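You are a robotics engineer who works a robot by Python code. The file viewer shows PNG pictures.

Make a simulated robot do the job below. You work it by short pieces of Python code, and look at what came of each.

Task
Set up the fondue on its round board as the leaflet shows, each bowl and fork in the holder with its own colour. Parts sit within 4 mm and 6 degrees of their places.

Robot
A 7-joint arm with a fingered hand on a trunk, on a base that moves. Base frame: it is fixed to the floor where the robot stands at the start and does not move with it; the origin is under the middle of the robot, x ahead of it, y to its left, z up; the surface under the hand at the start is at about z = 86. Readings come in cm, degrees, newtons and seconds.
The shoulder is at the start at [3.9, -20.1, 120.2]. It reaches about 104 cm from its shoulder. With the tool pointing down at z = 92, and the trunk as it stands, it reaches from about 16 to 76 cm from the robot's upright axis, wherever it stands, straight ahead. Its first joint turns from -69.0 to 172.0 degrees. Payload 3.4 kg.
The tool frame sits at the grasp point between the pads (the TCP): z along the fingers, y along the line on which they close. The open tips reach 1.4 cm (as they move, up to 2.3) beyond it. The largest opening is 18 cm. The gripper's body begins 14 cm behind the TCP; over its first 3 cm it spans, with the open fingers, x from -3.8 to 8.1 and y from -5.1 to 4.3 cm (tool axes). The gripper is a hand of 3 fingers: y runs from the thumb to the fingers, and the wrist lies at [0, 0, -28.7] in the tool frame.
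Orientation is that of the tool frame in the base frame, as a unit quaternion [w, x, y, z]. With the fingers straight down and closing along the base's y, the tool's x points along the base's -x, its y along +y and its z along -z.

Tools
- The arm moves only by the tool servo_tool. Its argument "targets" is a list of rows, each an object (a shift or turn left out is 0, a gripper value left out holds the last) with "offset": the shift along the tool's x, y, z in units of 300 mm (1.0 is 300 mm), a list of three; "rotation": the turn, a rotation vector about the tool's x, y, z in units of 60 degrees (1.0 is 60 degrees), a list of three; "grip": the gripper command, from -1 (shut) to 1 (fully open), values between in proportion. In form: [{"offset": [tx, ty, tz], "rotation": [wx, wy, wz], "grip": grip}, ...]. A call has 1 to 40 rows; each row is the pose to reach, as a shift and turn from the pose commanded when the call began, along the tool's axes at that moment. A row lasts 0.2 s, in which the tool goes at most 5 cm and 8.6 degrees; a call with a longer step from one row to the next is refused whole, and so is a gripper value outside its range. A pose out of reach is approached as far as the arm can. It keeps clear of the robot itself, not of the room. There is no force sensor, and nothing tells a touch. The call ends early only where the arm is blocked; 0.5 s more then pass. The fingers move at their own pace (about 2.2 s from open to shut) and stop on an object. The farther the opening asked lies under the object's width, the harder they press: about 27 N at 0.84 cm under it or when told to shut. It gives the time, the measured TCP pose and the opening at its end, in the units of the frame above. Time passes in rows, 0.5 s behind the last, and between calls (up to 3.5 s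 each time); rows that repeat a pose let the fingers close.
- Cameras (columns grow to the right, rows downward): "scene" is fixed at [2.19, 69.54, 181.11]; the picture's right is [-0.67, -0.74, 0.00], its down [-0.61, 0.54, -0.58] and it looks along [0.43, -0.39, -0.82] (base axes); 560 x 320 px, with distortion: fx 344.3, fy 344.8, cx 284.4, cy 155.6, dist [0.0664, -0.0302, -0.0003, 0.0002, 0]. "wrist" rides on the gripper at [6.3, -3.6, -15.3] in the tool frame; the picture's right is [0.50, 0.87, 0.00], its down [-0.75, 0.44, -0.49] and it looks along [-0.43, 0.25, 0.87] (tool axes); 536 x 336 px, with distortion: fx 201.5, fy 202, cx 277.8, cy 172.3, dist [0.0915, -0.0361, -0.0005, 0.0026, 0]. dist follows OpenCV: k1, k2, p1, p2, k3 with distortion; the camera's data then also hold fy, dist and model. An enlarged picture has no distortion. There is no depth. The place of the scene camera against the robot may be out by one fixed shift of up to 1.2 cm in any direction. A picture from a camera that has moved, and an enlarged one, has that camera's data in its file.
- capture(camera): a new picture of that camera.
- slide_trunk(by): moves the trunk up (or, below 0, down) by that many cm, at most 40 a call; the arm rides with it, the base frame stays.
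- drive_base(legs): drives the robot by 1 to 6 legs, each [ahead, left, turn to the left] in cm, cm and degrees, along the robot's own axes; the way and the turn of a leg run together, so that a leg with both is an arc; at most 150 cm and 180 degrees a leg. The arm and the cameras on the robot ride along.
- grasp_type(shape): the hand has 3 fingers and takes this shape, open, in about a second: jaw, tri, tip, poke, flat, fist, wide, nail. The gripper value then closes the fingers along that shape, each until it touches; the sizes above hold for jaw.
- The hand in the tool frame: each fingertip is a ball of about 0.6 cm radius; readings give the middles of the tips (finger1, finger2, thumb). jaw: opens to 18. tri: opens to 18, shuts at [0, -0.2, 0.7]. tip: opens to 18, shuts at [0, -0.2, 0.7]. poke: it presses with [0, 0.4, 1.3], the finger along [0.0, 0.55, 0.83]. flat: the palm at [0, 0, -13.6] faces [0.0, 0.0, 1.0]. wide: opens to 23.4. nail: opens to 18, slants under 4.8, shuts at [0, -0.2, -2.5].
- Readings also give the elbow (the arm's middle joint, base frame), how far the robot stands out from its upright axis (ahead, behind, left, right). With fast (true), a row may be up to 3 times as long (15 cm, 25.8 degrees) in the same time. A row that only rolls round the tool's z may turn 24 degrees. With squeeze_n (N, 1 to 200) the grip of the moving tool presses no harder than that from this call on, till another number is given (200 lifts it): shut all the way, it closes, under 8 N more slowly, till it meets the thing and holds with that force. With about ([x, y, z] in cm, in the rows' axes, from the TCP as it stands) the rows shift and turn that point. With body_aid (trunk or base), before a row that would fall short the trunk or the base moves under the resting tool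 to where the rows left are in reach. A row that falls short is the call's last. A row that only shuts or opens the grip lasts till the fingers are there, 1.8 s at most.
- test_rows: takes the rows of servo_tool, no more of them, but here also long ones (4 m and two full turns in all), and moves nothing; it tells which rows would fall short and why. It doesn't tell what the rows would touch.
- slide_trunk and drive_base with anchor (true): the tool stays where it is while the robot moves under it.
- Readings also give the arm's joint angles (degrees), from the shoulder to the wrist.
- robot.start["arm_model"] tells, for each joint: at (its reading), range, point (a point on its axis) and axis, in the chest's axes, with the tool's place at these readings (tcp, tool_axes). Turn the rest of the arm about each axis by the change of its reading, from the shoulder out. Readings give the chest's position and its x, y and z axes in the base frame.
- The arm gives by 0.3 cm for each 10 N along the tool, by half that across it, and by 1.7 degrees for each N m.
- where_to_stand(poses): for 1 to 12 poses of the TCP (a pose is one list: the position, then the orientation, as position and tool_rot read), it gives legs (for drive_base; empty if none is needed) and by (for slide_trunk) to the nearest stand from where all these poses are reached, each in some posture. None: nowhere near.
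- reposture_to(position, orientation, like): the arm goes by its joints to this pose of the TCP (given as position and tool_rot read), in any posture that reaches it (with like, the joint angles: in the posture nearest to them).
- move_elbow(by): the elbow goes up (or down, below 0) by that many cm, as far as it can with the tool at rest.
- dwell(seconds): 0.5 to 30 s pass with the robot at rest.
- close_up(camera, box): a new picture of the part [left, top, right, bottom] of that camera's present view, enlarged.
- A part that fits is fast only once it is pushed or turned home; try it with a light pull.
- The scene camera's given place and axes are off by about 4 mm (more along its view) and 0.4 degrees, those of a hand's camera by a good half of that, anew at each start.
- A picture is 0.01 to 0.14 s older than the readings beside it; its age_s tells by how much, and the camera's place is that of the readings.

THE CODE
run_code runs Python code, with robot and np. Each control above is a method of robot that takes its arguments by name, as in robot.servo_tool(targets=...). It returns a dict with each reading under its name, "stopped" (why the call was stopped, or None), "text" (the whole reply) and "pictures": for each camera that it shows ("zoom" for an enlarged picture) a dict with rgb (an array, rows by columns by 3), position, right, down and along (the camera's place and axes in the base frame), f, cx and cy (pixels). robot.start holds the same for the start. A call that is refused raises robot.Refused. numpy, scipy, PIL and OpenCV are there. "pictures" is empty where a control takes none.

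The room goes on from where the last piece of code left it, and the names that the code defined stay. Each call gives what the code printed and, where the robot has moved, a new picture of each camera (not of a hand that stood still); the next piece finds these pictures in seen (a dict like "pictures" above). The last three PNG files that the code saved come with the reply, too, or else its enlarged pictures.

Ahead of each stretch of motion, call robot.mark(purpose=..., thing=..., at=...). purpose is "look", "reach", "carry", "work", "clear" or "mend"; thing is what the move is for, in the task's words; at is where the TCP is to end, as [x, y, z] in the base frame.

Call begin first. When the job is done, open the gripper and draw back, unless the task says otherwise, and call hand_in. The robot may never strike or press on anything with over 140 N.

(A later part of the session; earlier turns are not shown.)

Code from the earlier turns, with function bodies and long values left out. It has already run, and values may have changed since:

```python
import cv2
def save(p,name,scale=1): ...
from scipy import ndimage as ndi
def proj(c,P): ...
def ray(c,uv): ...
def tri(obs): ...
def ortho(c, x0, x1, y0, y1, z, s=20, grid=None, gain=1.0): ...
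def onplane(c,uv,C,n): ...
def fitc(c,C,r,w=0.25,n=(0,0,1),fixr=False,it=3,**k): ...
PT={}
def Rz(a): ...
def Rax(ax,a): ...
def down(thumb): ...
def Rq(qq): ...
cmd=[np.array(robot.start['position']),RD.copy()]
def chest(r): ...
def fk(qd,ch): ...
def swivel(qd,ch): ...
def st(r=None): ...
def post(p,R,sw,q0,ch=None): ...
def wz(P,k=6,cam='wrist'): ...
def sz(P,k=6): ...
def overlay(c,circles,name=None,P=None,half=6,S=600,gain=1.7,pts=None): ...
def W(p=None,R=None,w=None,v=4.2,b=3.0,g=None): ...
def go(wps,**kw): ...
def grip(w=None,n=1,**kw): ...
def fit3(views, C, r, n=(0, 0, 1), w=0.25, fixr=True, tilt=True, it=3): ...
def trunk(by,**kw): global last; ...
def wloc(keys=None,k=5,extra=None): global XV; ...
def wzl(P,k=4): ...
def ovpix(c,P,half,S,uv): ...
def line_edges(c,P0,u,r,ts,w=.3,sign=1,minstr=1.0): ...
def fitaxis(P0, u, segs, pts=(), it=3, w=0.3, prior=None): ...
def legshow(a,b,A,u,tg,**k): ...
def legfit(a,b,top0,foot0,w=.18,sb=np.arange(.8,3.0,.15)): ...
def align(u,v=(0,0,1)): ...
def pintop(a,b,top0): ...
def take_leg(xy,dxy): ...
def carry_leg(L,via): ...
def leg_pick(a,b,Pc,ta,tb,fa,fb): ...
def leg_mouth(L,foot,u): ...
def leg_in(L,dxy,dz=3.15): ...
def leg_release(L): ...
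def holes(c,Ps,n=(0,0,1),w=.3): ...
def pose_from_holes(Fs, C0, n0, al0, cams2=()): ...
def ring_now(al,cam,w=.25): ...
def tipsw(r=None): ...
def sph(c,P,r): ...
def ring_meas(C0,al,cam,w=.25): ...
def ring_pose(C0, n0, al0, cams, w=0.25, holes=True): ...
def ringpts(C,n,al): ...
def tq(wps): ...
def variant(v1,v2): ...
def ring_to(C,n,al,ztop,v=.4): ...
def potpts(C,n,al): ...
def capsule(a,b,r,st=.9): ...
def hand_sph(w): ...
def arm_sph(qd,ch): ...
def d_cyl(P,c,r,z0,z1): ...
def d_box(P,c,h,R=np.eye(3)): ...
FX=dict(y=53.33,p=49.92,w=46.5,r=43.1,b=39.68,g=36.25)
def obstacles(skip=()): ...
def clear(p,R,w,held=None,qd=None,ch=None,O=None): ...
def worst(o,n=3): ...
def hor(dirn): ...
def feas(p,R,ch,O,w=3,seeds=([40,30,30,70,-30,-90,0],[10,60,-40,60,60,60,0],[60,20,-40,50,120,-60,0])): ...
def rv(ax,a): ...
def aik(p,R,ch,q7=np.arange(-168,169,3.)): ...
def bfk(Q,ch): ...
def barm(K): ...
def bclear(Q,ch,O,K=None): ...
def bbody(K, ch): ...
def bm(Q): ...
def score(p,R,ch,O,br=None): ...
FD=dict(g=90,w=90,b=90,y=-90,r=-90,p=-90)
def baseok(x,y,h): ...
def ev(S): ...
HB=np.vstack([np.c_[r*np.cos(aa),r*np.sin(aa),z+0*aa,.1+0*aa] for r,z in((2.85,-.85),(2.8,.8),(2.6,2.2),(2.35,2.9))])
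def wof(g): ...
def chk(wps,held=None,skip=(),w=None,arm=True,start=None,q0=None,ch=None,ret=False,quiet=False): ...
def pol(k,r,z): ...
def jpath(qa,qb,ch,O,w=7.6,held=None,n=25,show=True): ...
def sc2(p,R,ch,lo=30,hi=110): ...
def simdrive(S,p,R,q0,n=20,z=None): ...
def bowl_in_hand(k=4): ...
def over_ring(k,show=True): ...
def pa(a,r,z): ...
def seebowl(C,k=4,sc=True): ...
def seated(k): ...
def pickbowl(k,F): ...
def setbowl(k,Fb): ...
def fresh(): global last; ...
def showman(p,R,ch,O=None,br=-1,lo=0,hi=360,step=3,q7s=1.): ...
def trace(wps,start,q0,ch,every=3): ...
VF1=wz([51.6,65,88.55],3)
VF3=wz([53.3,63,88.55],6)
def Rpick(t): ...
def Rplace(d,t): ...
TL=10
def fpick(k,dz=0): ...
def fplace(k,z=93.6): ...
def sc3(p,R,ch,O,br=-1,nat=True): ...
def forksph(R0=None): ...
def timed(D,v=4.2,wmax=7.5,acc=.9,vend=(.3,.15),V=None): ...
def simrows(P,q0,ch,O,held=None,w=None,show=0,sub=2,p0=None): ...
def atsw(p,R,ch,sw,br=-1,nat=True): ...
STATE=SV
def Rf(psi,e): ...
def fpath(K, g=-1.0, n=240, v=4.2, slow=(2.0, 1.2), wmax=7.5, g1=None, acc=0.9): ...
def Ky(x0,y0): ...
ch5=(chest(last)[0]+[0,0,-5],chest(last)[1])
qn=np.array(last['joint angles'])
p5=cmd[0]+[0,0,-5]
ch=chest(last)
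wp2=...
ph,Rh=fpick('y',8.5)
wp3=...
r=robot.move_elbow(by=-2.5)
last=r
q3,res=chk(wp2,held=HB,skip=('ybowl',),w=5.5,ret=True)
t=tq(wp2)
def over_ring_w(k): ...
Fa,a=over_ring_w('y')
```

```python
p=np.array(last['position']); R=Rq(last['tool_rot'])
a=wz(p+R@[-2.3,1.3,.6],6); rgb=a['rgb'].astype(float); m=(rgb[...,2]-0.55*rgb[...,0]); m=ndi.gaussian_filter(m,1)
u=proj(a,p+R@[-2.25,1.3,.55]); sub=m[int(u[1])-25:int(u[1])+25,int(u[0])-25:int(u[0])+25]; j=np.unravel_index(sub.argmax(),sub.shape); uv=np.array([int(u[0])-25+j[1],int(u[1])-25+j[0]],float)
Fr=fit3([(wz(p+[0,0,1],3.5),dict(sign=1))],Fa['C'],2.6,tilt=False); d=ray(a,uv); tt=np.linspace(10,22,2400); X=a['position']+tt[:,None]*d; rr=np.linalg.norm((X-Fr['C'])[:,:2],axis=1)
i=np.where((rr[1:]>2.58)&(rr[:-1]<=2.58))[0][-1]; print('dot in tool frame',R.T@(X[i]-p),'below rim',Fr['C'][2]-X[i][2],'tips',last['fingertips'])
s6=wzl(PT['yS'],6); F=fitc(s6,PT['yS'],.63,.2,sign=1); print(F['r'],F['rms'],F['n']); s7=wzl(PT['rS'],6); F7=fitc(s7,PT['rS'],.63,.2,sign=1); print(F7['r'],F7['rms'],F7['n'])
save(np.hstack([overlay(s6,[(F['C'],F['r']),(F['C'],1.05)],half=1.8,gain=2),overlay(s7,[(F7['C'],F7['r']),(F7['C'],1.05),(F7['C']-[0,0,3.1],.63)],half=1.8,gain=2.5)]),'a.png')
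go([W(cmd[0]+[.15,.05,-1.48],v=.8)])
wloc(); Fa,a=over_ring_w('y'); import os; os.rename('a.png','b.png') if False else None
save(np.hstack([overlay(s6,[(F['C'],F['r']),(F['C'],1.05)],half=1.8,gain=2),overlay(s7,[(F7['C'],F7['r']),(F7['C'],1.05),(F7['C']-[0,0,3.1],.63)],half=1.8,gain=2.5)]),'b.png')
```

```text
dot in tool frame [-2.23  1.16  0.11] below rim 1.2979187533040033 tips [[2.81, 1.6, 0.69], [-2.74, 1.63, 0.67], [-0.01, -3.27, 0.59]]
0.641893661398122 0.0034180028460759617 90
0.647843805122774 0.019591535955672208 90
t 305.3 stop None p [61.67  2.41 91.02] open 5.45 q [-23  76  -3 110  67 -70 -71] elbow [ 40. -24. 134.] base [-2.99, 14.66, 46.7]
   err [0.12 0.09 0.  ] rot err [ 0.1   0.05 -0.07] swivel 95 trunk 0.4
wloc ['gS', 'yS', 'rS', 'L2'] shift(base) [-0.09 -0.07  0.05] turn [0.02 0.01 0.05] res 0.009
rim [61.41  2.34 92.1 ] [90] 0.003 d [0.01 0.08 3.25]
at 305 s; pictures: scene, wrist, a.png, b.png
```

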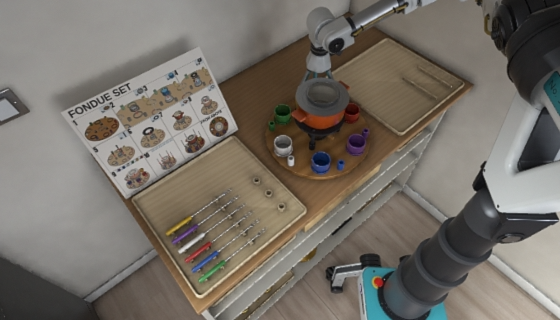

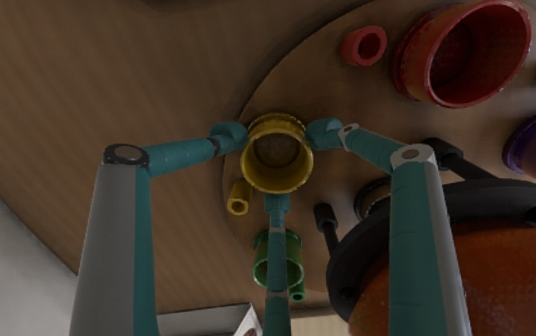

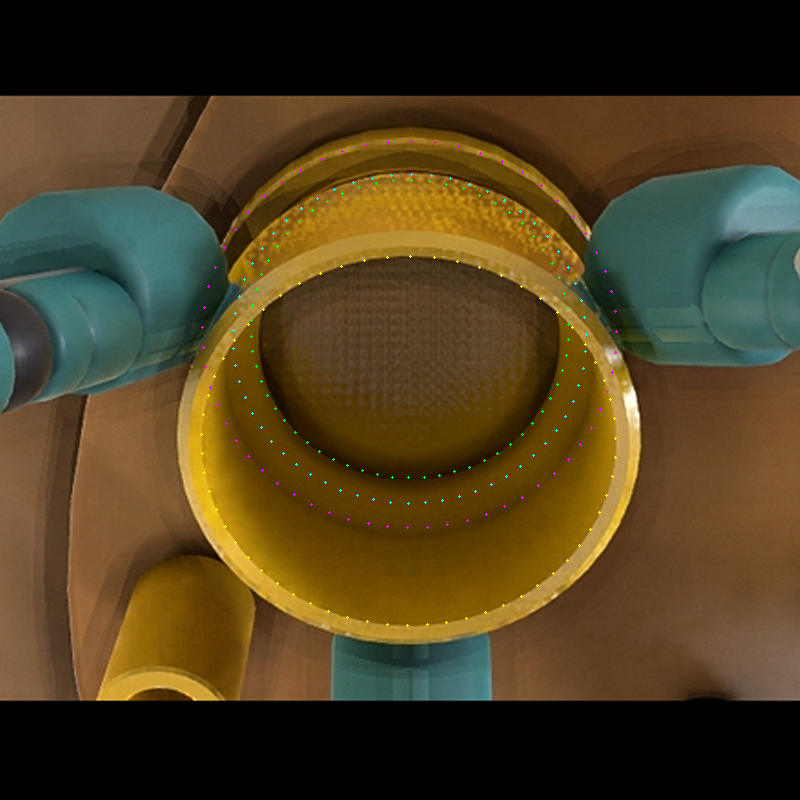

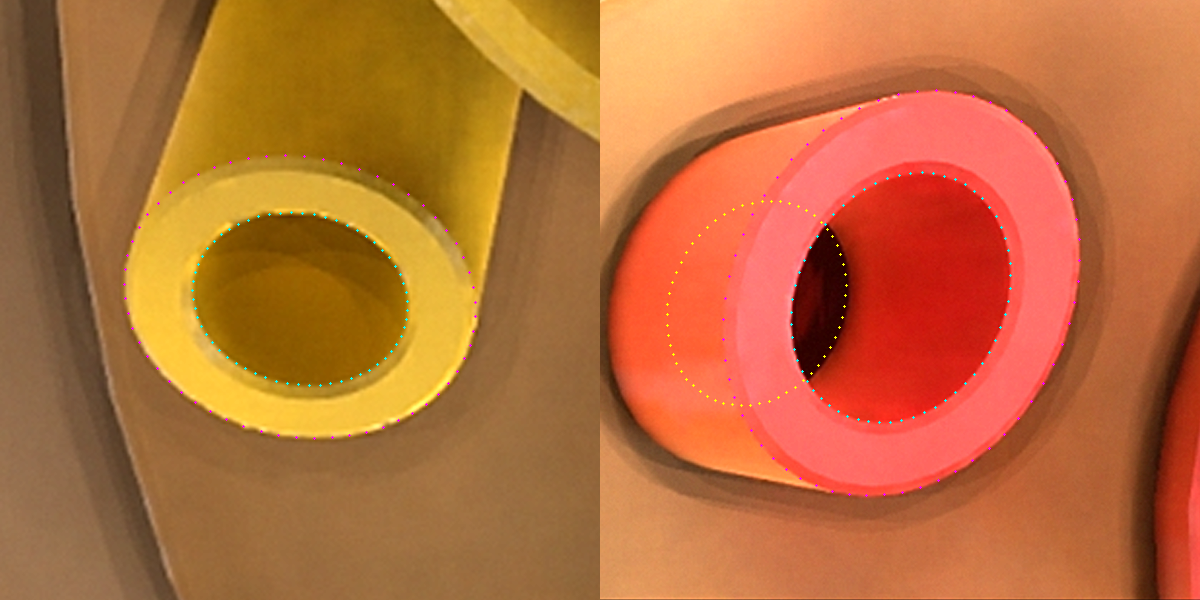

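```python
for v,x,nm in((VF3,FX['y'],'y6'),(VF1,FX['y'],'y3'),(VF1,FX['p'],'p3')):
    L=line_edges(v,np.array([x,69.2,88.55]),np.array([0,-1.,0]),.62,np.arange(2.4,5.6,.2),w=.3,sign=0)
    o={-1:[],1:[]}
    for uv,sd,t in L:
        d=ray(v,uv); n=np.cross([0,-1.,0],d); n/=np.linalg.norm(n); o[sd].append(n@(v['position']-np.array([x,69.2,88.55])))
    print(nm,np.median(o[-1]),np.median(o[1]),'dia %.3f'%abs(np.median(o[1])-np.median(o[-1])),len(L))
GC=np.array([0,-.33,.2])
def fpick(k,dz=0): R=Rpick(TL); return np.array([FX[k],65.1,88.55+dz])-R@GC,R
def fplace(k,z=93.6): R=Rplace(FD[k],TL); return np.r_[PT[k+'S'][:2],z]-R@GC,R
ph,Rh=fpick('y',8.5); print(ph)
wp3=[W(cmd[0]+[0,0,3.1],b=.8,v=2),W(pa(-28,18.3,95.3),b=3),W(pa(15,19.5,95.8),down(330),b=6),W([62,38,98],down(345),w=3.2,b=8),W(ph,Rh)]
STATE['bowl']['y']=np.r_[PT['yR'][:2],92.1]
q4=chk(wp3,start=(cmd[0],cmd[1],6.8)); trace(wp3,cmd,last['joint angles'],chest(last),3); print(tq(wp3))
```

```text
y6 -0.5335562066228607 0.6602655138040505 dia 1.194 32
y3 -0.5349099342780133 0.6651463098902453 dia 1.200 32
p3 -0.5256542405377411 0.6877789634633305 dia 1.213 32
[53.   65.07 97.25]
25 rows; ybowl/dist@0 0.3, yS/pad@0 1.4, handles/prox@1 2.0, board/pad@0 2.0, gbowl/pad@9 2.4, pot/palm@0 2.7 | ik fails 0 margin 15 q [  62    4  -55   46   50  -82 -101]
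    0 [62.  2. 92.] [-23  76  -3 110  68 -71 -72] sw 95 E [ 40. -25. 133.] clr 9.9 
    3 [64.  2. 95.] [-21  80  -3 108  73 -71 -73] sw 97 E [ 41. -24. 136.] clr 12.7 
    6 [68.  7. 95.] [  8  69 -19  99  68 -84 -81] sw 80 E [ 43. -19. 129.] clr 13.7 
    9 [69. 17. 96.] [ 27  57 -29  92  61 -93 -87] sw 64 E [ 45. -11. 124.] clr 13.3 
    12 [66. 28. 97.] [ 37  46 -36  90  56 -98 -87] sw 56 E [ 45.  -3. 122.] clr 11.6 
    15 [62. 39. 98.] [  45   35  -43   84   52 -100  -88] sw 50 E [ 45.   6. 122.] clr 9.5 
    18 [58. 50. 98.] [ 52  23 -48  74  50 -95 -91] sw 45 E [ 43.  14. 122.] clr 10.1 
    21 [54. 61. 97.] [ 58  10 -53  57  49 -87 -97] sw 41 E [ 40.  23. 125.] clr 14.3 
    24 [53. 65. 97.] [  62    4  -55   46   50  -82 -101] sw 38 E [ 37.  27. 127.] clr 18.0 
every row is in reach
at 305 s; pictures: scene, wrist
```

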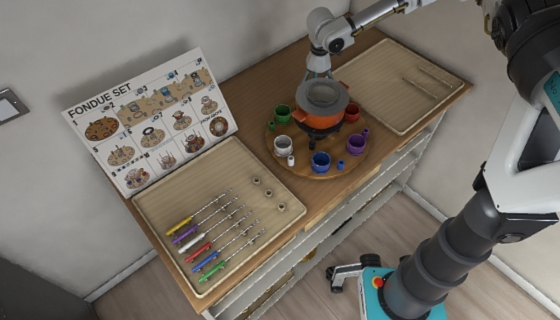

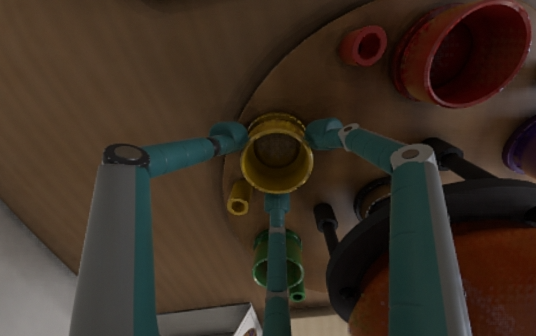

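```python
robot.mark(purpose='clear',thing='yellow bowl',at=[61.4,2.3,94])
grip(6.8)
robot.mark(purpose='reach',thing='yellow fork',at=[float(v) for v in fpick('y')[0]])
go(wp3)
c0=cmd[0].copy(); trunk(-5); print(cmd[0]-c0); cmd[1]=Rh.copy()
VH=wz([FX['y'],65,88.55],3)
save(cv2.resize(np.clip(VH['rgb']*1.4,0,255).astype(np.uint8),None,fx=2,fy=2,interpolation=cv2.INTER_CUBIC),'a.png')
```

```text
t 306.5 stop None p [61.52  2.33 91.05] open 6.82 q [-24  76  -3 110  67 -70 -71] elbow [ 39. -24. 133.] base [-2.99, 14.67, 46.7]
   err [-0.03  0.01  0.03] rot err [ 0.21  0.1  -0.07] swivel 95 trunk 0.4
   tips [[3.55, 1.99, 0.67], [-3.46, 1.96, 0.71], [0.08, -3.97, 0.78]]
t 312.0 stop None p [53.03 65.27 97.32] open 3.31 q [ 61   6 -55  50  49 -83 -99] elbow [ 38.  26. 127.] base [-2.99, 14.66, 46.7]
   err [0.03 0.2  0.07] rot err [-0.02  0.09 -0.07] swivel 39 trunk 0.4
   expected [53.   65.07 92.25]
t 313.2 stop None p [52.89 65.24 92.42] open 3.31 q [  60    4  -49   50   44  -85 -102] elbow [ 37.  27. 121.] base [-2.99, 14.67, 46.7]
[-0.11  0.17 -4.83]
at 313 s; pictures: scene, wrist, a.png
```

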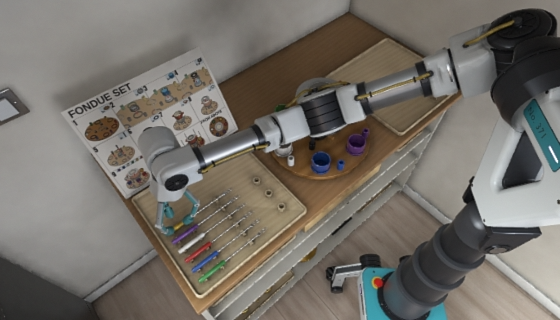

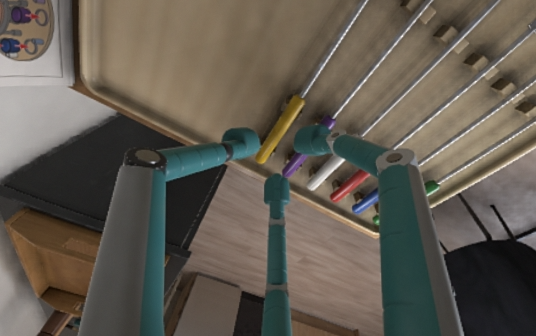

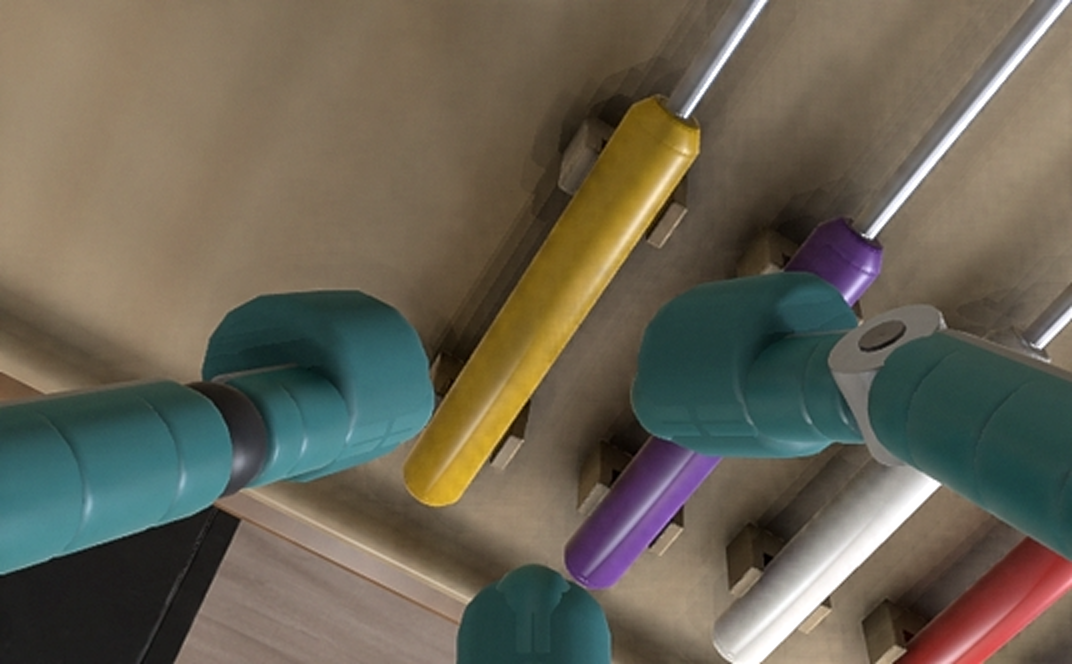

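```python
SF=sz([FX['y']-2,64,88.55],6)
u=np.array([0,-1.,0]); P0=np.array([FX['y'],69.2,88.55])
ts=np.r_[np.arange(2.3,5.7,.2)]
A,uu=fitaxis(P0,u,[(VH,.6,ts,0),(VF1,.6,ts,0),(VH,.2,np.arange(8.5,11,.25),0),(VF1,.2,np.arange(8.5,12,.25),0)]); print(uu)
ims=[ortho(v,50.5,56,60,70.5,88.45,s=70,grid=1,gain=1.6) for v in (VH,VF1,SF)]
print(ims[0].shape); save(np.vstack(ims) if ims[0].shape[1]>ims[0].shape[0] else np.hstack(ims),'a.png')
```

```text
axis at [53.47 69.2  88.46] tilt deg [ -0.93 -57.29] dr -0.002 med 0.008 [34, 34, 13, 28]
[-0.02 -1.    0.01]
(385, 735, 3)
at 313 s; pictures: a.png
```

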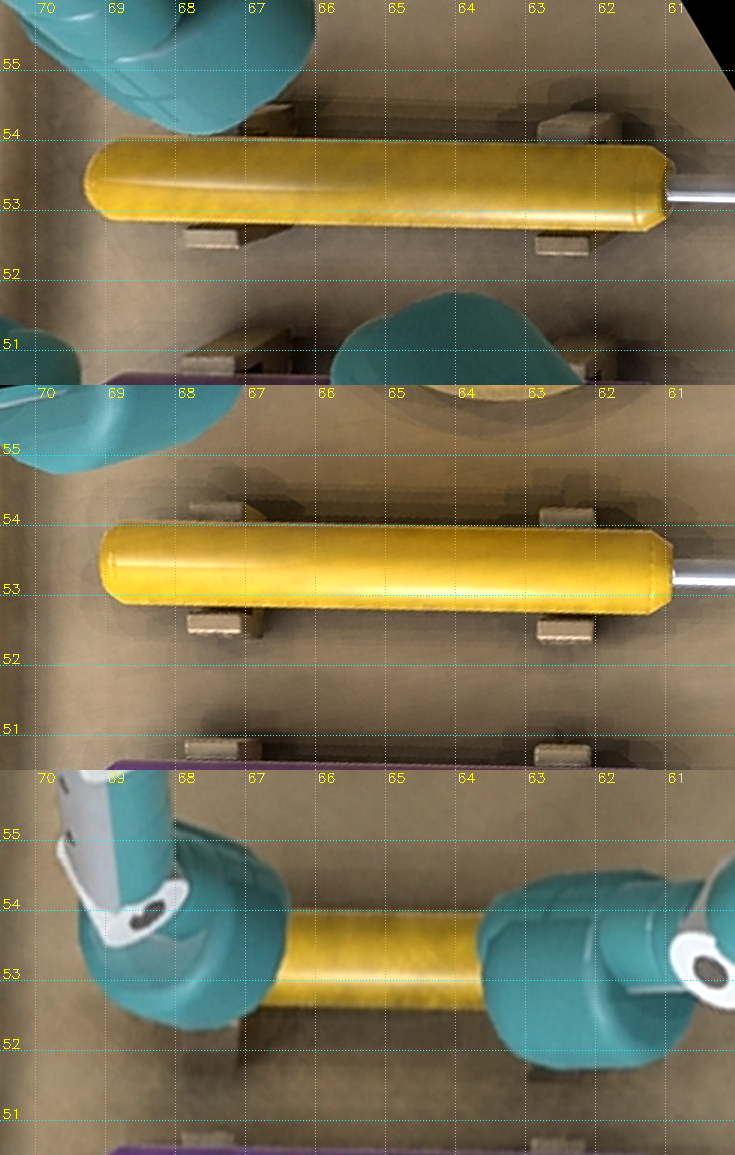

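```python
YAW=-0.93
def Rf(psi,e): return Rz(psi)@Rax([1,0,0],TL-e)@down(0)
Rp=Rf(YAW,0); G=np.array([53.40,64.95,88.49]); pt=G-Rp@[0,-.5,.2]; print(pt,cmd[0])
robot.mark(purpose='reach',thing='yellow fork',at=[float(v) for v in pt])
go([W(pt+[0,0,2.4],Rp,v=1.2,b=.6),W(pt,v=1.0)])
def handview(name='a.png',k=4):
    p=np.array(last['position']); R=Rq(last['tool_rot']); v=wz(p+R@[0,-.3,.2],k); s=sz(p,6)
    tips=[p+R@np.array(t) for t in last['fingertips']]
    save(np.hstack([overlay(c,[(t,.6,c['along']) for t in tips],P=p,half=4.5,S=700,gain=1.5) for c in (v,s)]),name); return v,s
v,s=handview()
```

```text
[52.9  64.92 88.69] [52.89 65.24 92.42]
t 315.2 stop None p [53.1  64.87 88.53] open 3.31 q [  58    3  -50   45   44  -80 -102] elbow [ 36.  27. 120.] base [-2.99, 14.66, 46.7]
   err [ 0.2  -0.05 -0.16] rot err [ 0.07  0.08 -0.04] swivel 30 trunk 5.4
at 315 s; pictures: scene, wrist, a.png
```

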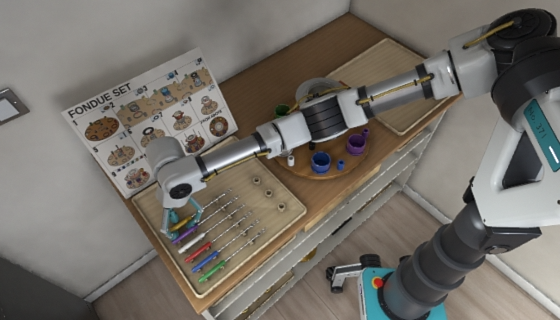

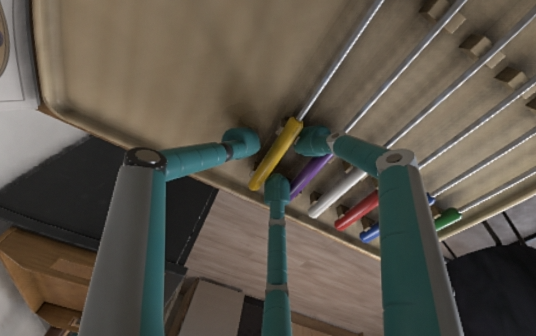

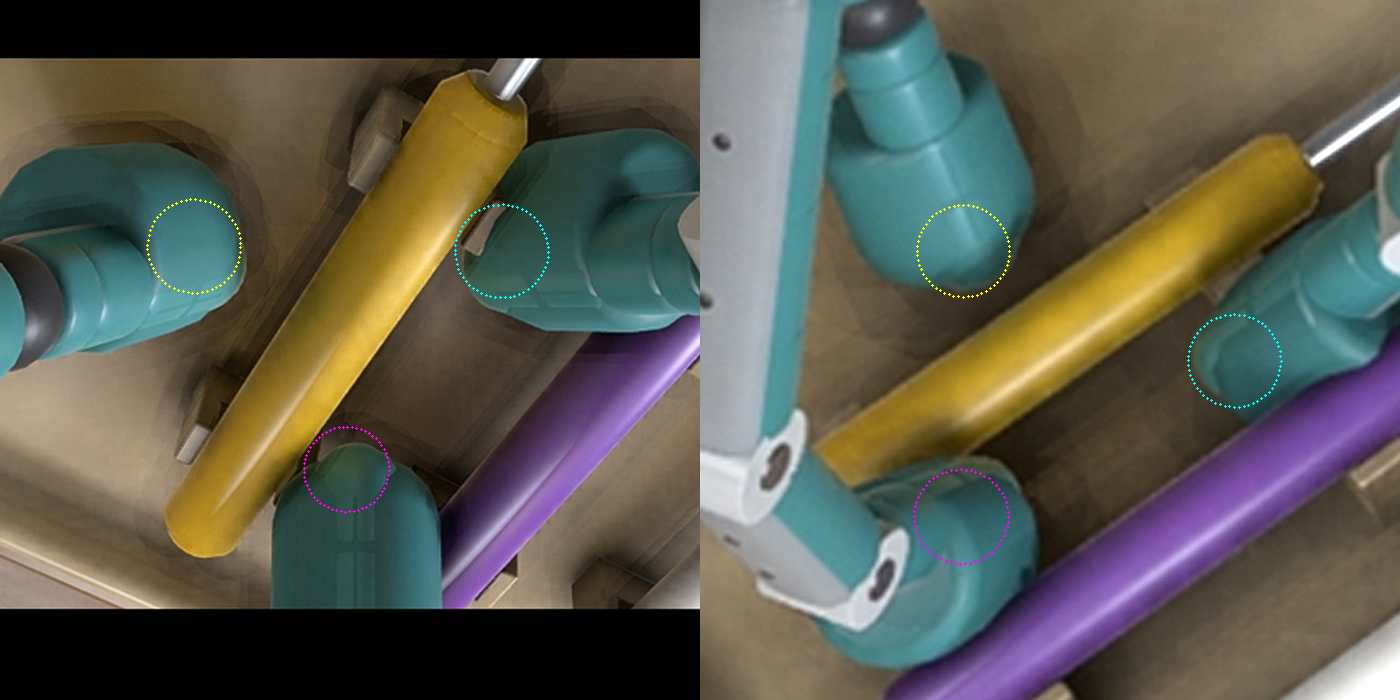

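```python
def rodfit(views,P0,u,hs=np.arange(.8,7.2,.25),ss=np.arange(8.6,17,.4),w=.3):
    segs=[]
    for v in views: segs+=[(v,.6,hs,0),(v,.2,ss,0)]
    return fitaxis(P0,u,segs,w=w)
def tool(P): return Rq(last['tool_rot']).T@(np.asarray(P)-np.array(last['position']))
def toolv(u): return Rq(last['tool_rot']).T@np.asarray(u)
u0=Rz(YAW)@[0,-1,0]
s2=sz([53.3,60,88.5],4)
A,uu=rodfit([v,s2],G-u0*4.05,u0); print('before',tool(A+uu*4.05),toolv(uu))
r=grip(squeeze_n=7)
v,s=handview(); s2=sz([53.3,60,88.5],4)
A,uu=rodfit([v,s2],A,uu); print('after',tool(A+uu*4.05),toolv(uu))
```

```text
axis at [53.46 69.   88.31] tilt deg [ -1.14 -57.28] dr 0.000 med 0.016 [52, 0, 51, 41]
before [-0.05 -0.28  0.22] [ 0.98  0.   -0.18]
t 316.6 stop None p [53.12 64.85 88.5 ] open 1.54 q [  58    3  -50   45   44  -80 -102] elbow [ 36.  27. 119.] base [-2.99, 14.66, 46.7]
   err [ 0.22 -0.07 -0.19] rot err [ 0.07  0.08 -0.04] swivel 30 trunk 5.4
   tips [[0.95, 0.73, 0.78], [-1.2, 0.86, 0.69], [0.0, -1.36, 0.71]]
axis at [53.5  69.   88.27] tilt deg [ -1.39 -57.28] dr -0.008 med 0.021 [52, 0, 51, 42]
after [-0.07 -0.28  0.2 ] [ 0.98  0.01 -0.19]
at 317 s; pictures: scene, wrist, a.png
```

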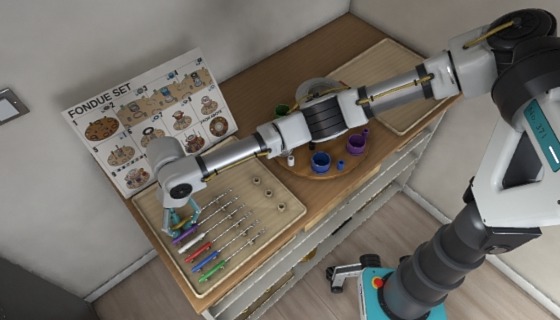

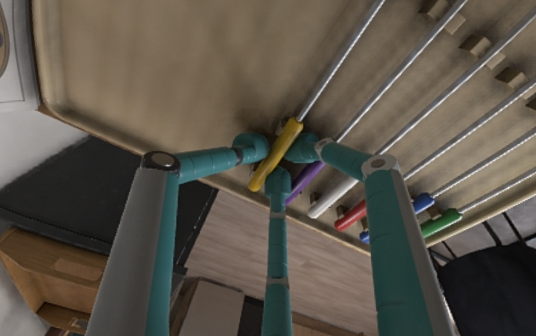

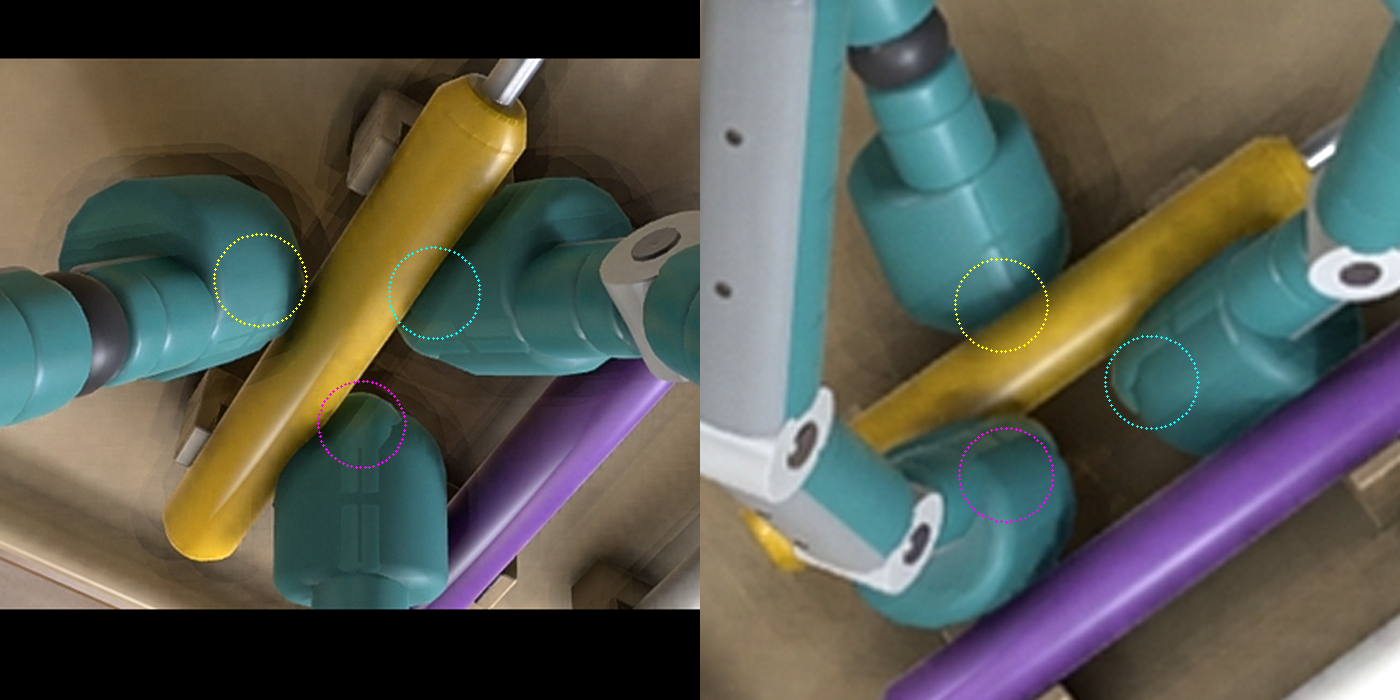

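```python
Gt=tool(A+uu*4.05); ut=toolv(uu)
robot.mark(purpose='carry',thing='yellow fork',at=[float(v) for v in fplace('y')[0]])
go([W(cmd[0]+[0,0,4],v=1.3)])
def inhandrod(Gt,ut,w=.35,show=True):
    p=np.array(last['position']); R=Rq(last['tool_rot']); Gw=p+R@Gt; u=R@ut
    v=wz(Gw+u*1.5,2.6); s=sz(Gw+u*6,4); A,uu=rodfit([v,s],Gw-u*4.05,u,w=w)
    if show: save(np.hstack([overlay(c,[(A+uu*t,r,uu) for t,r in((.3,.6),(7.7,.6),(12,.2),(17,.2))],P=A+uu*h,half=hf,S=700,gain=1.5) for c,h,hf in ((v,5,6),(s,11,13))]),'a.png')
    print('in hand',tool(A+uu*4.05),toolv(uu)); return A,uu
A,uu=inhandrod(Gt,ut)
```

```text
t 318.2 stop None p [52.87 64.83 92.42] open 1.37 q [  59    4  -48   51   44  -86 -100] elbow [ 37.  26. 120.] base [-2.99, 14.66, 46.7]
   err [-0.03 -0.09 -0.27] rot err [ 0.07  0.08 -0.04] swivel 32 trunk 5.4
axis at [53.51 68.98 92.42] tilt deg [ -4.35 -56.65] dr -0.031 med 0.033 [52, 17, 52, 39]
in hand [-0.24 -0.33 -0.48] [ 0.95  0.06 -0.3 ]
at 318 s; pictures: scene, wrist, a.png
```

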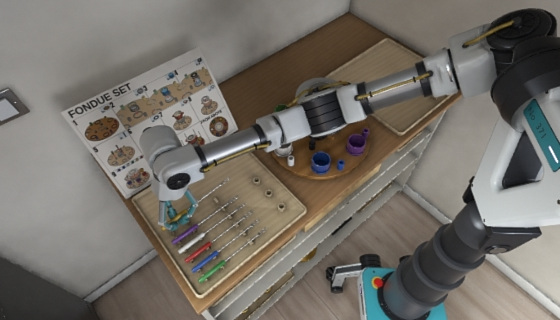

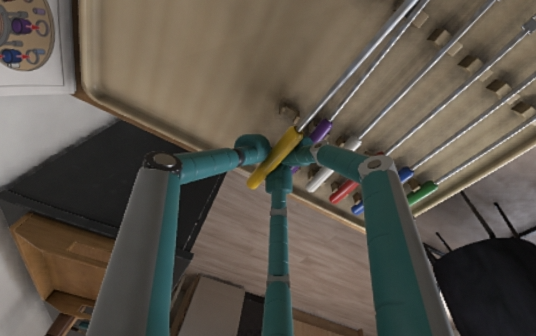

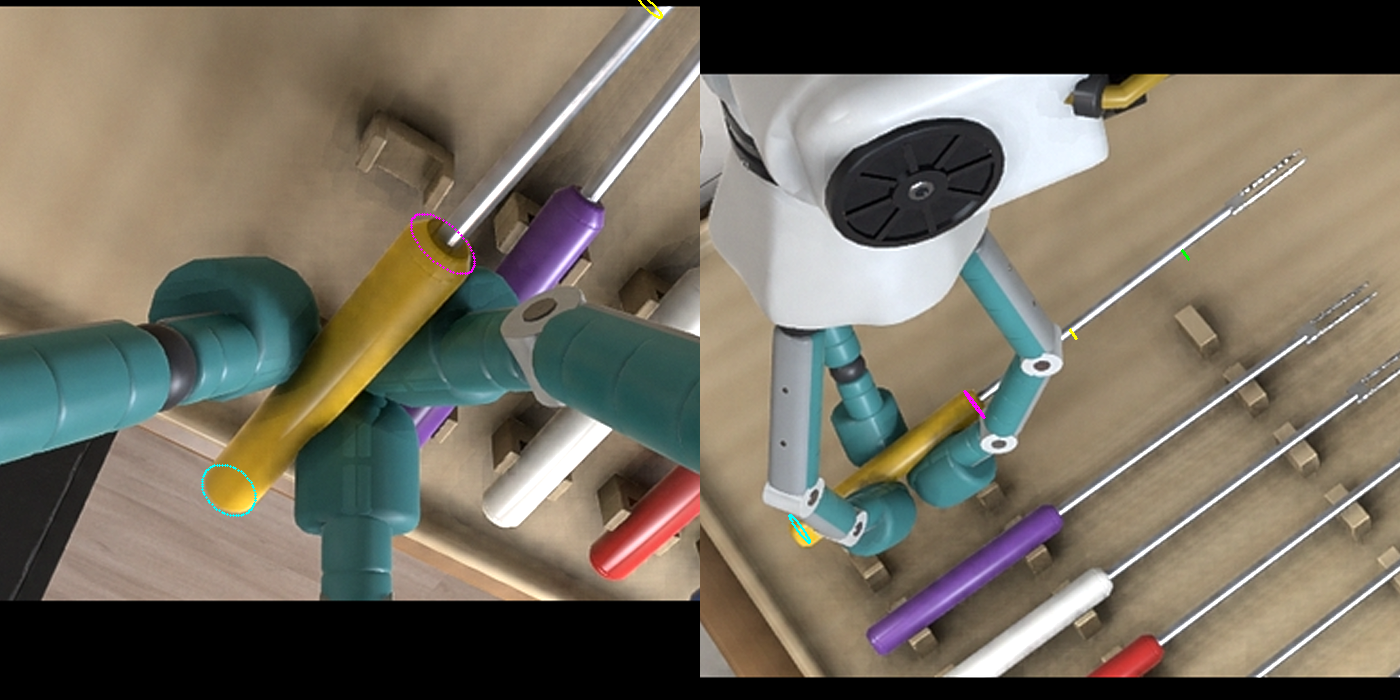

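```python
def refit(A,uu,n=3,show=True):
    v=wz(A+uu*5.5,2.6); s=sz(A+uu*10,4)
    for i in range(n): A,uu=rodfit([v,s],A,uu,w=.35)
    if show: save(np.hstack([overlay(c,[(A+uu*t,r,uu) for t,r in((.3,.6),(7.7,.6),(12,.2),(17,.2))],P=A+uu*h,half=hf,S=700,gain=1.5) for c,h,hf in ((v,5,6),(s,11,13))]),'a.png')
    print('in hand',tool(A+uu*4.05),toolv(uu)); return A,uu,v,s
v=wz(A+uu*5.5,2.6); s=sz(A+uu*10,4)
best_=None
for de in(0,.04,.08,.12):
    u1=uu+[0,0,de]; 
    # keep the wrist-view plane: move along the wrist rays
    n=np.cross(A-v['position'],uu); n/=np.linalg.norm(n); u1=u1-n*(u1@n); u1/=np.linalg.norm(u1)
    A1,u1=rodfit([v,s],A+uu*4-u1*4,u1,w=.35); print(de,tool(A1+u1*4.05),toolv(u1))
A,uu,v,s=refit(A1,u1)
fresh(); print(last['opening'],last['fingertips'],last['time_s'])
```

```text
axis at [53.48 68.97 92.33] tilt deg [ -4.1  -56.53] dr -0.028 med 0.032 [52, 15, 51, 42]
0 [-0.23 -0.31 -0.47] [ 0.95  0.06 -0.32]
axis at [53.47 68.96 92.28] tilt deg [ -3.94 -56.45] dr -0.038 med 0.035 [52, 15, 51, 41]
0.04 [-0.23 -0.32 -0.46] [ 0.94  0.05 -0.33]
axis at [53.49 68.96 92.24] tilt deg [ -4.43 -56.26] dr -0.053 med 0.030 [52, 16, 51, 42]
0.08 [-0.24 -0.31 -0.49] [ 0.94  0.06 -0.34]
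axis at [53.44 68.95 92.19] tilt deg [ -3.62 -56.31] dr -0.019 med 0.025 [52, 15, 51, 41]
0.12 [-0.22 -0.31 -0.45] [ 0.94  0.05 -0.34]
axis at [53.47 68.96 92.3 ] tilt deg [ -3.87 -56.51] dr -0.043 med 0.041 [52, 15, 51, 42]
axis at [53.5  68.95 92.26] tilt deg [ -4.49 -56.28] dr -0.052 med 0.030 [52, 15, 51, 42]
axis at [53.45 68.95 92.25] tilt deg [ -3.73 -56.44] dr -0.037 med 0.040 [52, 15, 51, 42]
in hand [-0.22 -0.31 -0.44] [ 0.94  0.05 -0.33]
fresh [52.87, 64.83, 92.42] err [-0.03 -0.09 -0.27]
1.37 [[0.52, 0.51, 0.51], [-0.69, 0.64, 0.51], [-0.01, -1.24, 0.62]] 318.2
at 318 s; pictures: a.png
```

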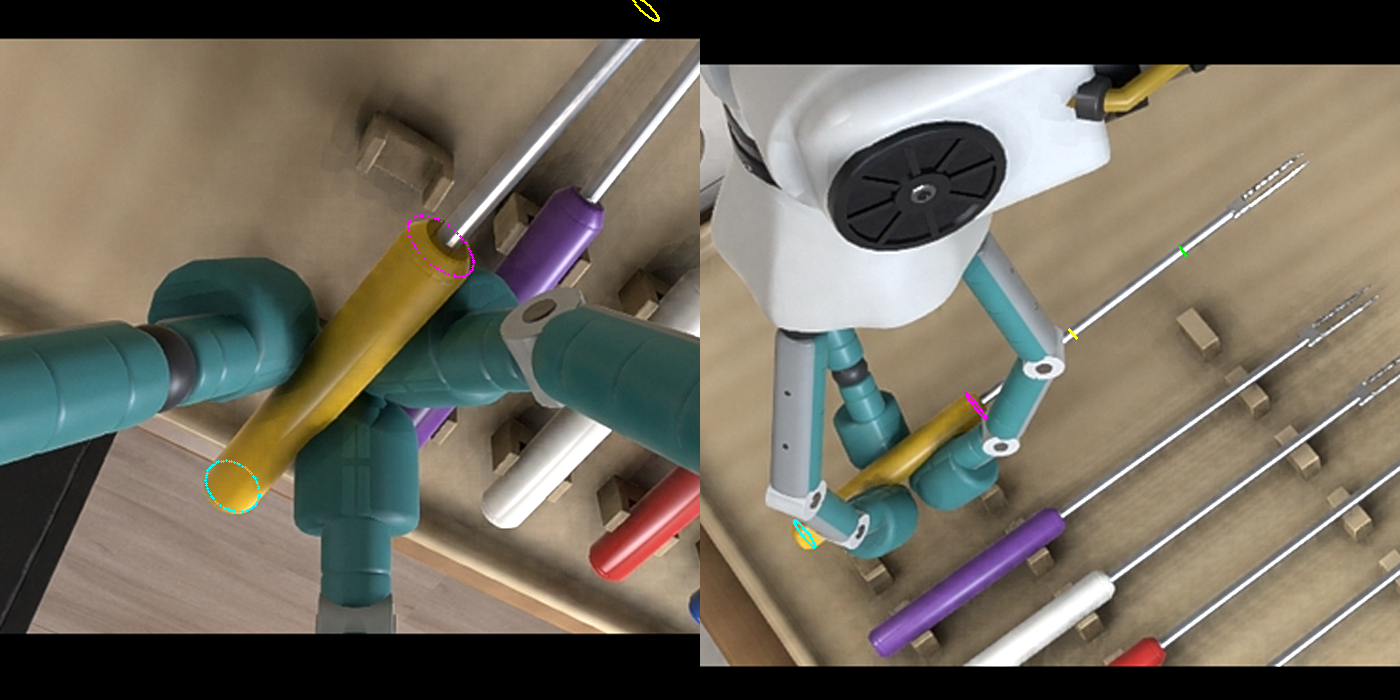

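```python
v0=v
r=robot.dwell(seconds=1.0); last=r; print(r['time_s'],r['opening'],r['fingertips'])
A2,uu2,v,s=refit(A,uu,n=2,show=False)
save(np.hstack([cv2.resize(np.clip(c['rgb']*1.5,0,255).astype(np.uint8),None,fx=1.4,fy=1.4) for c in (v0,v)]),'a.png')
```

```text
319.2 0.0 [[0.47, 0.41, 0.78], [-0.49, 0.29, 0.85], [-0.01, -0.58, 0.74]]
axis at [53.29 69.01 93.62] tilt deg [ -1.76 -57.27] dr 0.045 med 0.057 [47, 13, 52, 42]
axis at [53.12 68.99 93.89] tilt deg [  0.11 -57.15] dr 0.005 med 0.049 [46, 12, 51, 39]
in hand [-0.37 -0.25 -1.11] [ 0.99 -0.02 -0.1 ]
at 319 s; pictures: scene, wrist, a.png
```

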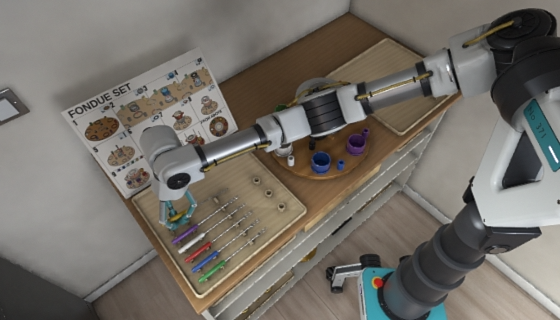

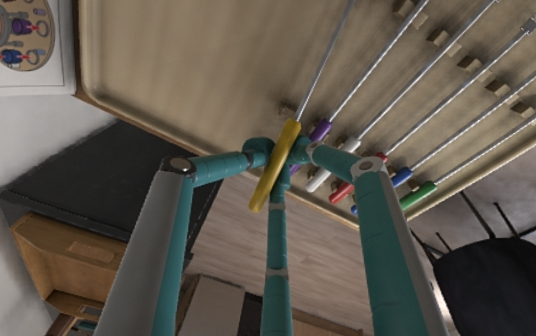

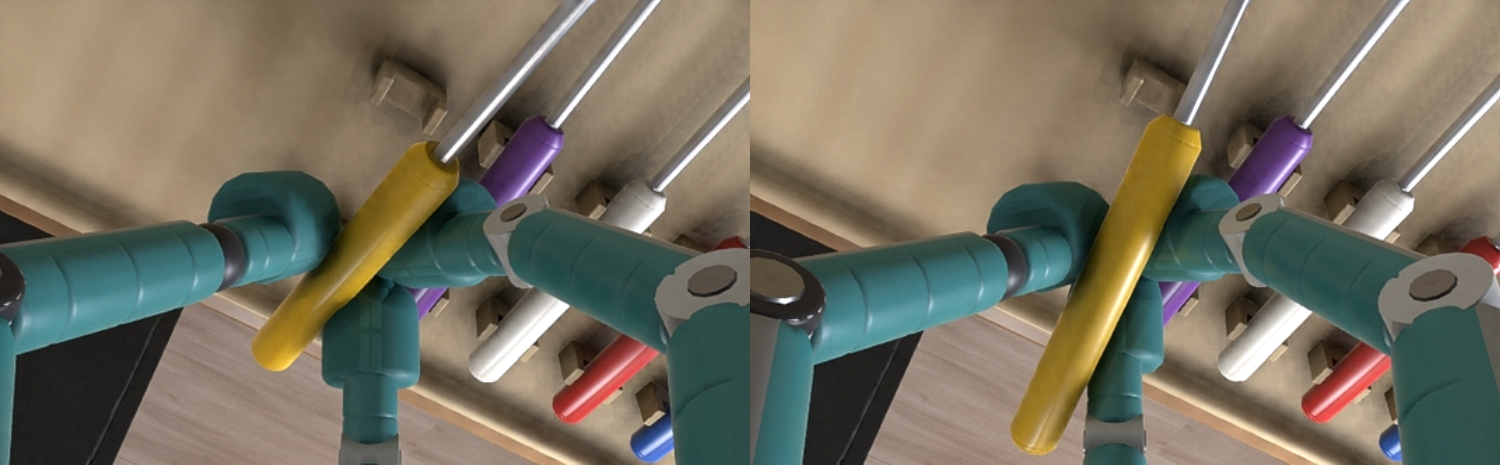

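```python
s=sz([53.3,57,90],4); v=wz([53.3,62,92],2); v2=wz([53.2,56,89.5],3)
save(np.vstack([cv2.resize(np.clip(c['rgb']*1.5,0,255).astype(np.uint8),(1120,660),interpolation=cv2.INTER_CUBIC) for c in (s,v)]),'a.png'); print(robot.capture(camera='scene')['text'][:60])
```

```text
taken
at 319 s; pictures: a.png
```

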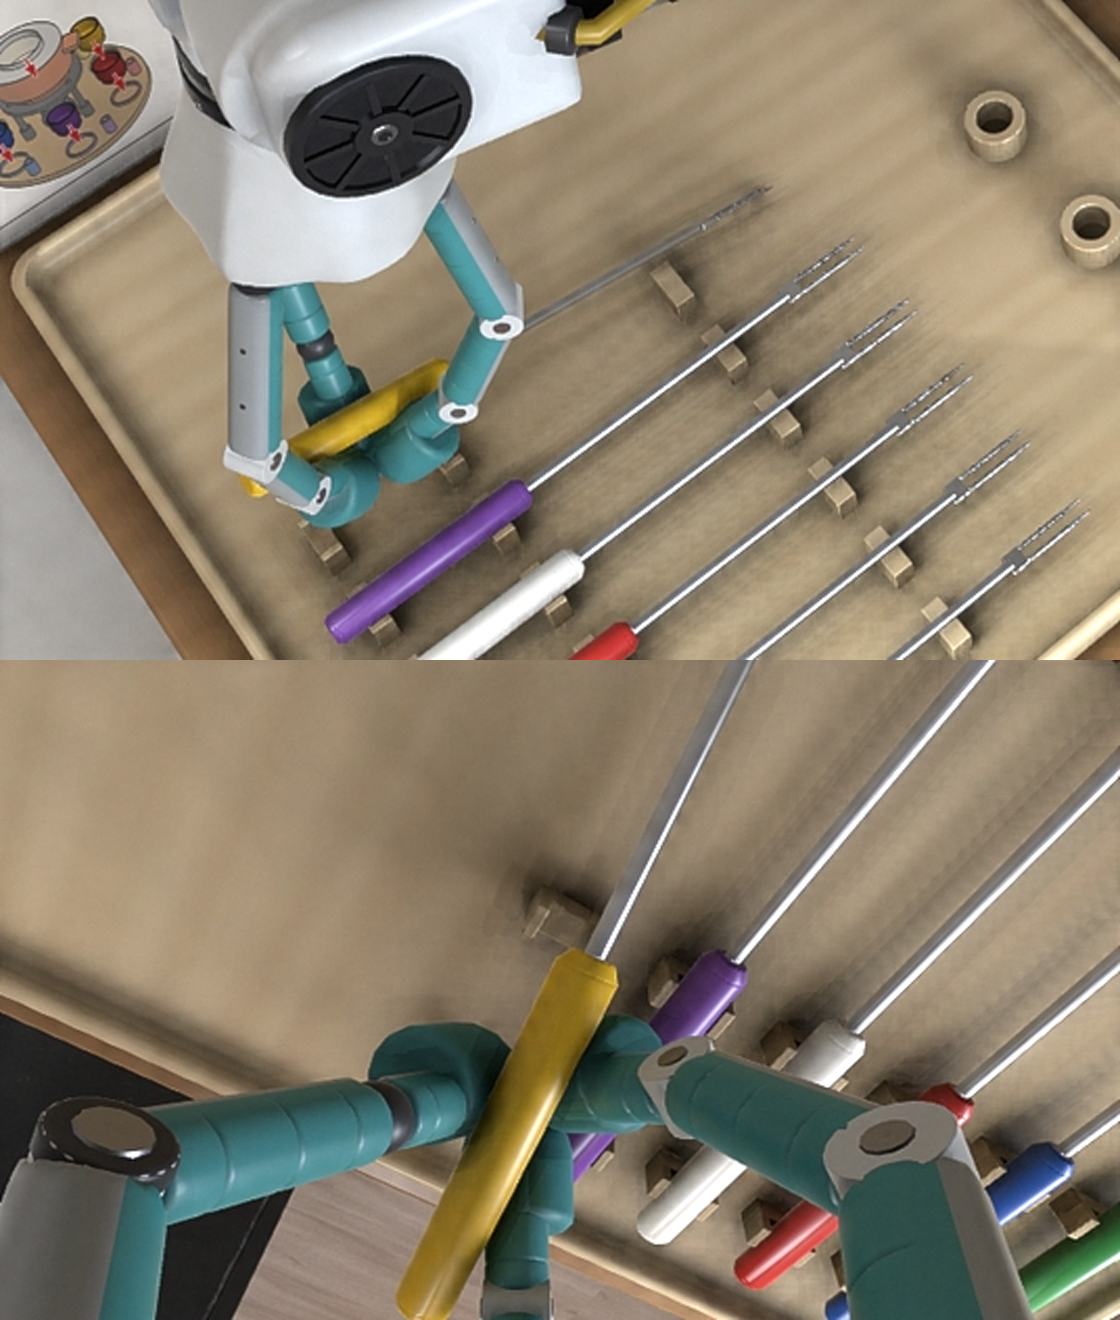

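```python
Pt=tri([(s,np.array([223.5,180.4])),(v,np.array([283,152.7]))]); Pe=tri([(s,np.array([123.5,236.])),(v,np.array([202,331.]))]); print(Pt,Pe)
Pt=Pt[0] if isinstance(Pt,tuple) else Pt; Pe=Pe[0] if isinstance(Pe,tuple) else Pe
tip=onplane(s,np.array([[385,91.2]]),np.array([0,0,87.4]),np.array([0,0,1.]))[0]; print('tip on floor',tip,np.linalg.norm(tip-Pe))
u=(tip-Pe)/np.linalg.norm(tip-Pe); A,uu,v,s=refit(Pe,u,n=3); print(A,uu,[(t,(A+uu*t).round(2)) for t in(0,4,8,17,23)])
```

```text
(array([53.16, 61.2 , 92.4 ]), [np.float64(0.06437535456745147), np.float64(0.06437535456746137)]) (array([52.53, 68.65, 95.25]), [np.float64(0.06803083325623364), np.float64(0.06803083325621584)])
tip on floor [54.1  47.14 87.4 ] 22.947236112520844
axis at [52.71 68.65 95.29] tilt deg [  3.91 -53.64] dr -0.015 med 0.019 [52, 10, 52, 42]
axis at [52.71 68.65 95.29] tilt deg [  3.92 -53.66] dr -0.014 med 0.019 [52, 10, 52, 42]
axis at [52.71 68.65 95.29] tilt deg [  3.92 -53.65] dr -0.014 med 0.019 [52, 10, 52, 42]
in hand [-0.33 -0.11 -1.42] [ 0.98 -0.08  0.18]
[52.71 68.65 95.29] [ 0.07 -0.94 -0.34] [(0, array([52.71, 68.65, 95.29])), (4, array([52.98, 64.9 , 93.91])), (8, array([53.25, 61.16, 92.53])), (17, array([53.87, 52.73, 89.44])), (23, array([54.28, 47.11, 87.37]))]
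at 319 s; pictures: a.png
```

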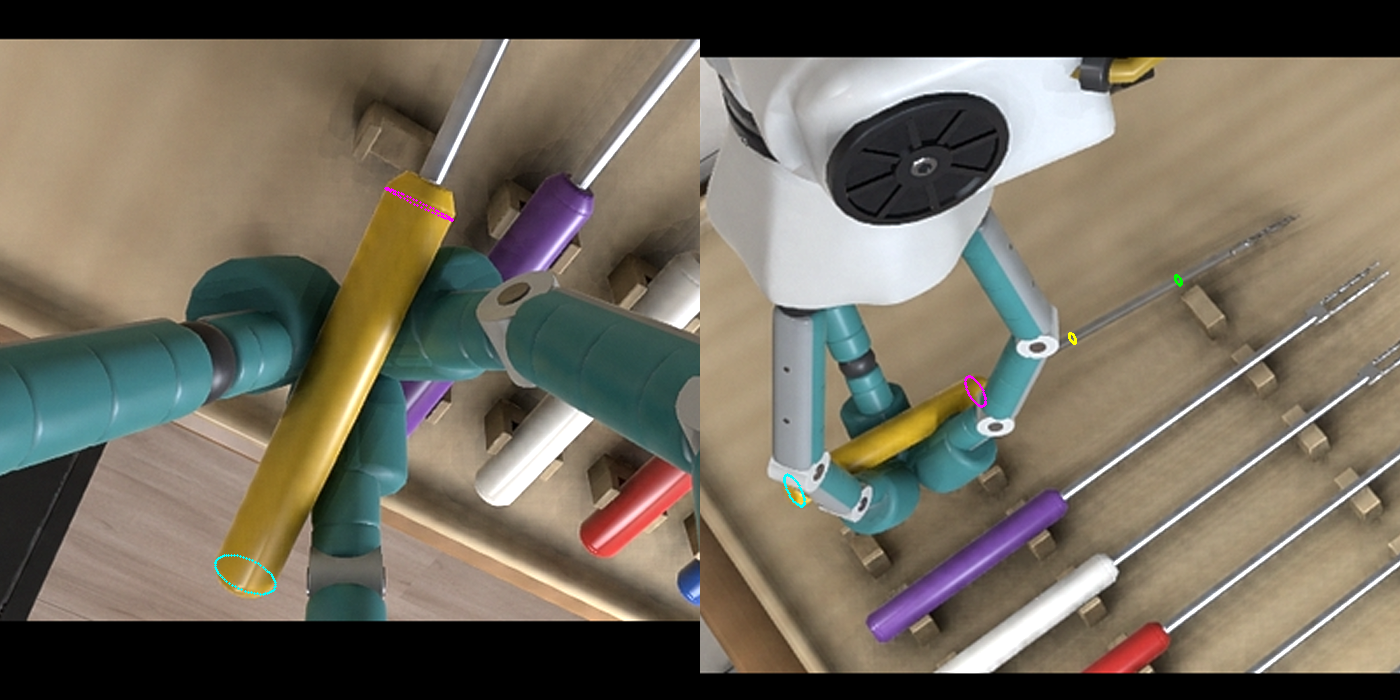

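```python
robot.mark(purpose='mend',thing='yellow fork',at=[53.3,64.9,88.5])
go([W(cmd[0]+[.42,0,-4.0],v=1.0)])
p=np.array(last['position']); G0=p+[.1,0,1.5]; u=np.array([53.87,52.7,88.45])-G0; u/=np.linalg.norm(u)
A,uu,v,s=refit(G0-u*4,u,n=3); print([(t,(A+uu*t).round(2)) for t in(0,1.5,4,6.5,8,16.5,23)])
```

```text
t 320.8 stop None p [53.52 64.85 88.38] open 0.0 q [  59    2  -50   43   44  -80 -103] elbow [ 36.  28. 120.] base [-2.99, 14.67, 46.7]
   err [ 0.2  -0.07 -0.31] rot err [ 0.07  0.08 -0.04] swivel 29 trunk 5.4
axis at [53.72 68.82 90.35] tilt deg [ -0.54 -56.88] dr -0.001 med 0.017 [52, 11, 52, 41]
axis at [53.72 68.82 90.35] tilt deg [ -0.54 -56.88] dr -0.001 med 0.017 [52, 11, 52, 41]
axis at [53.72 68.82 90.35] tilt deg [ -0.54 -56.88] dr -0.001 med 0.017 [52, 11, 52, 41]
in hand [-0.21 -0.16 -1.47] [ 1.   -0.01 -0.06]
[(0, array([53.72, 68.82, 90.35])), (1.5, array([53.7 , 67.33, 90.17])), (4, array([53.68, 64.85, 89.87])), (6.5, array([53.66, 62.37, 89.57])), (8, array([53.64, 60.88, 89.39])), (16.5, array([53.56, 52.44, 88.38])), (23, array([53.5 , 45.99, 87.6 ]))]
at 321 s; pictures: scene, wrist, a.png
```

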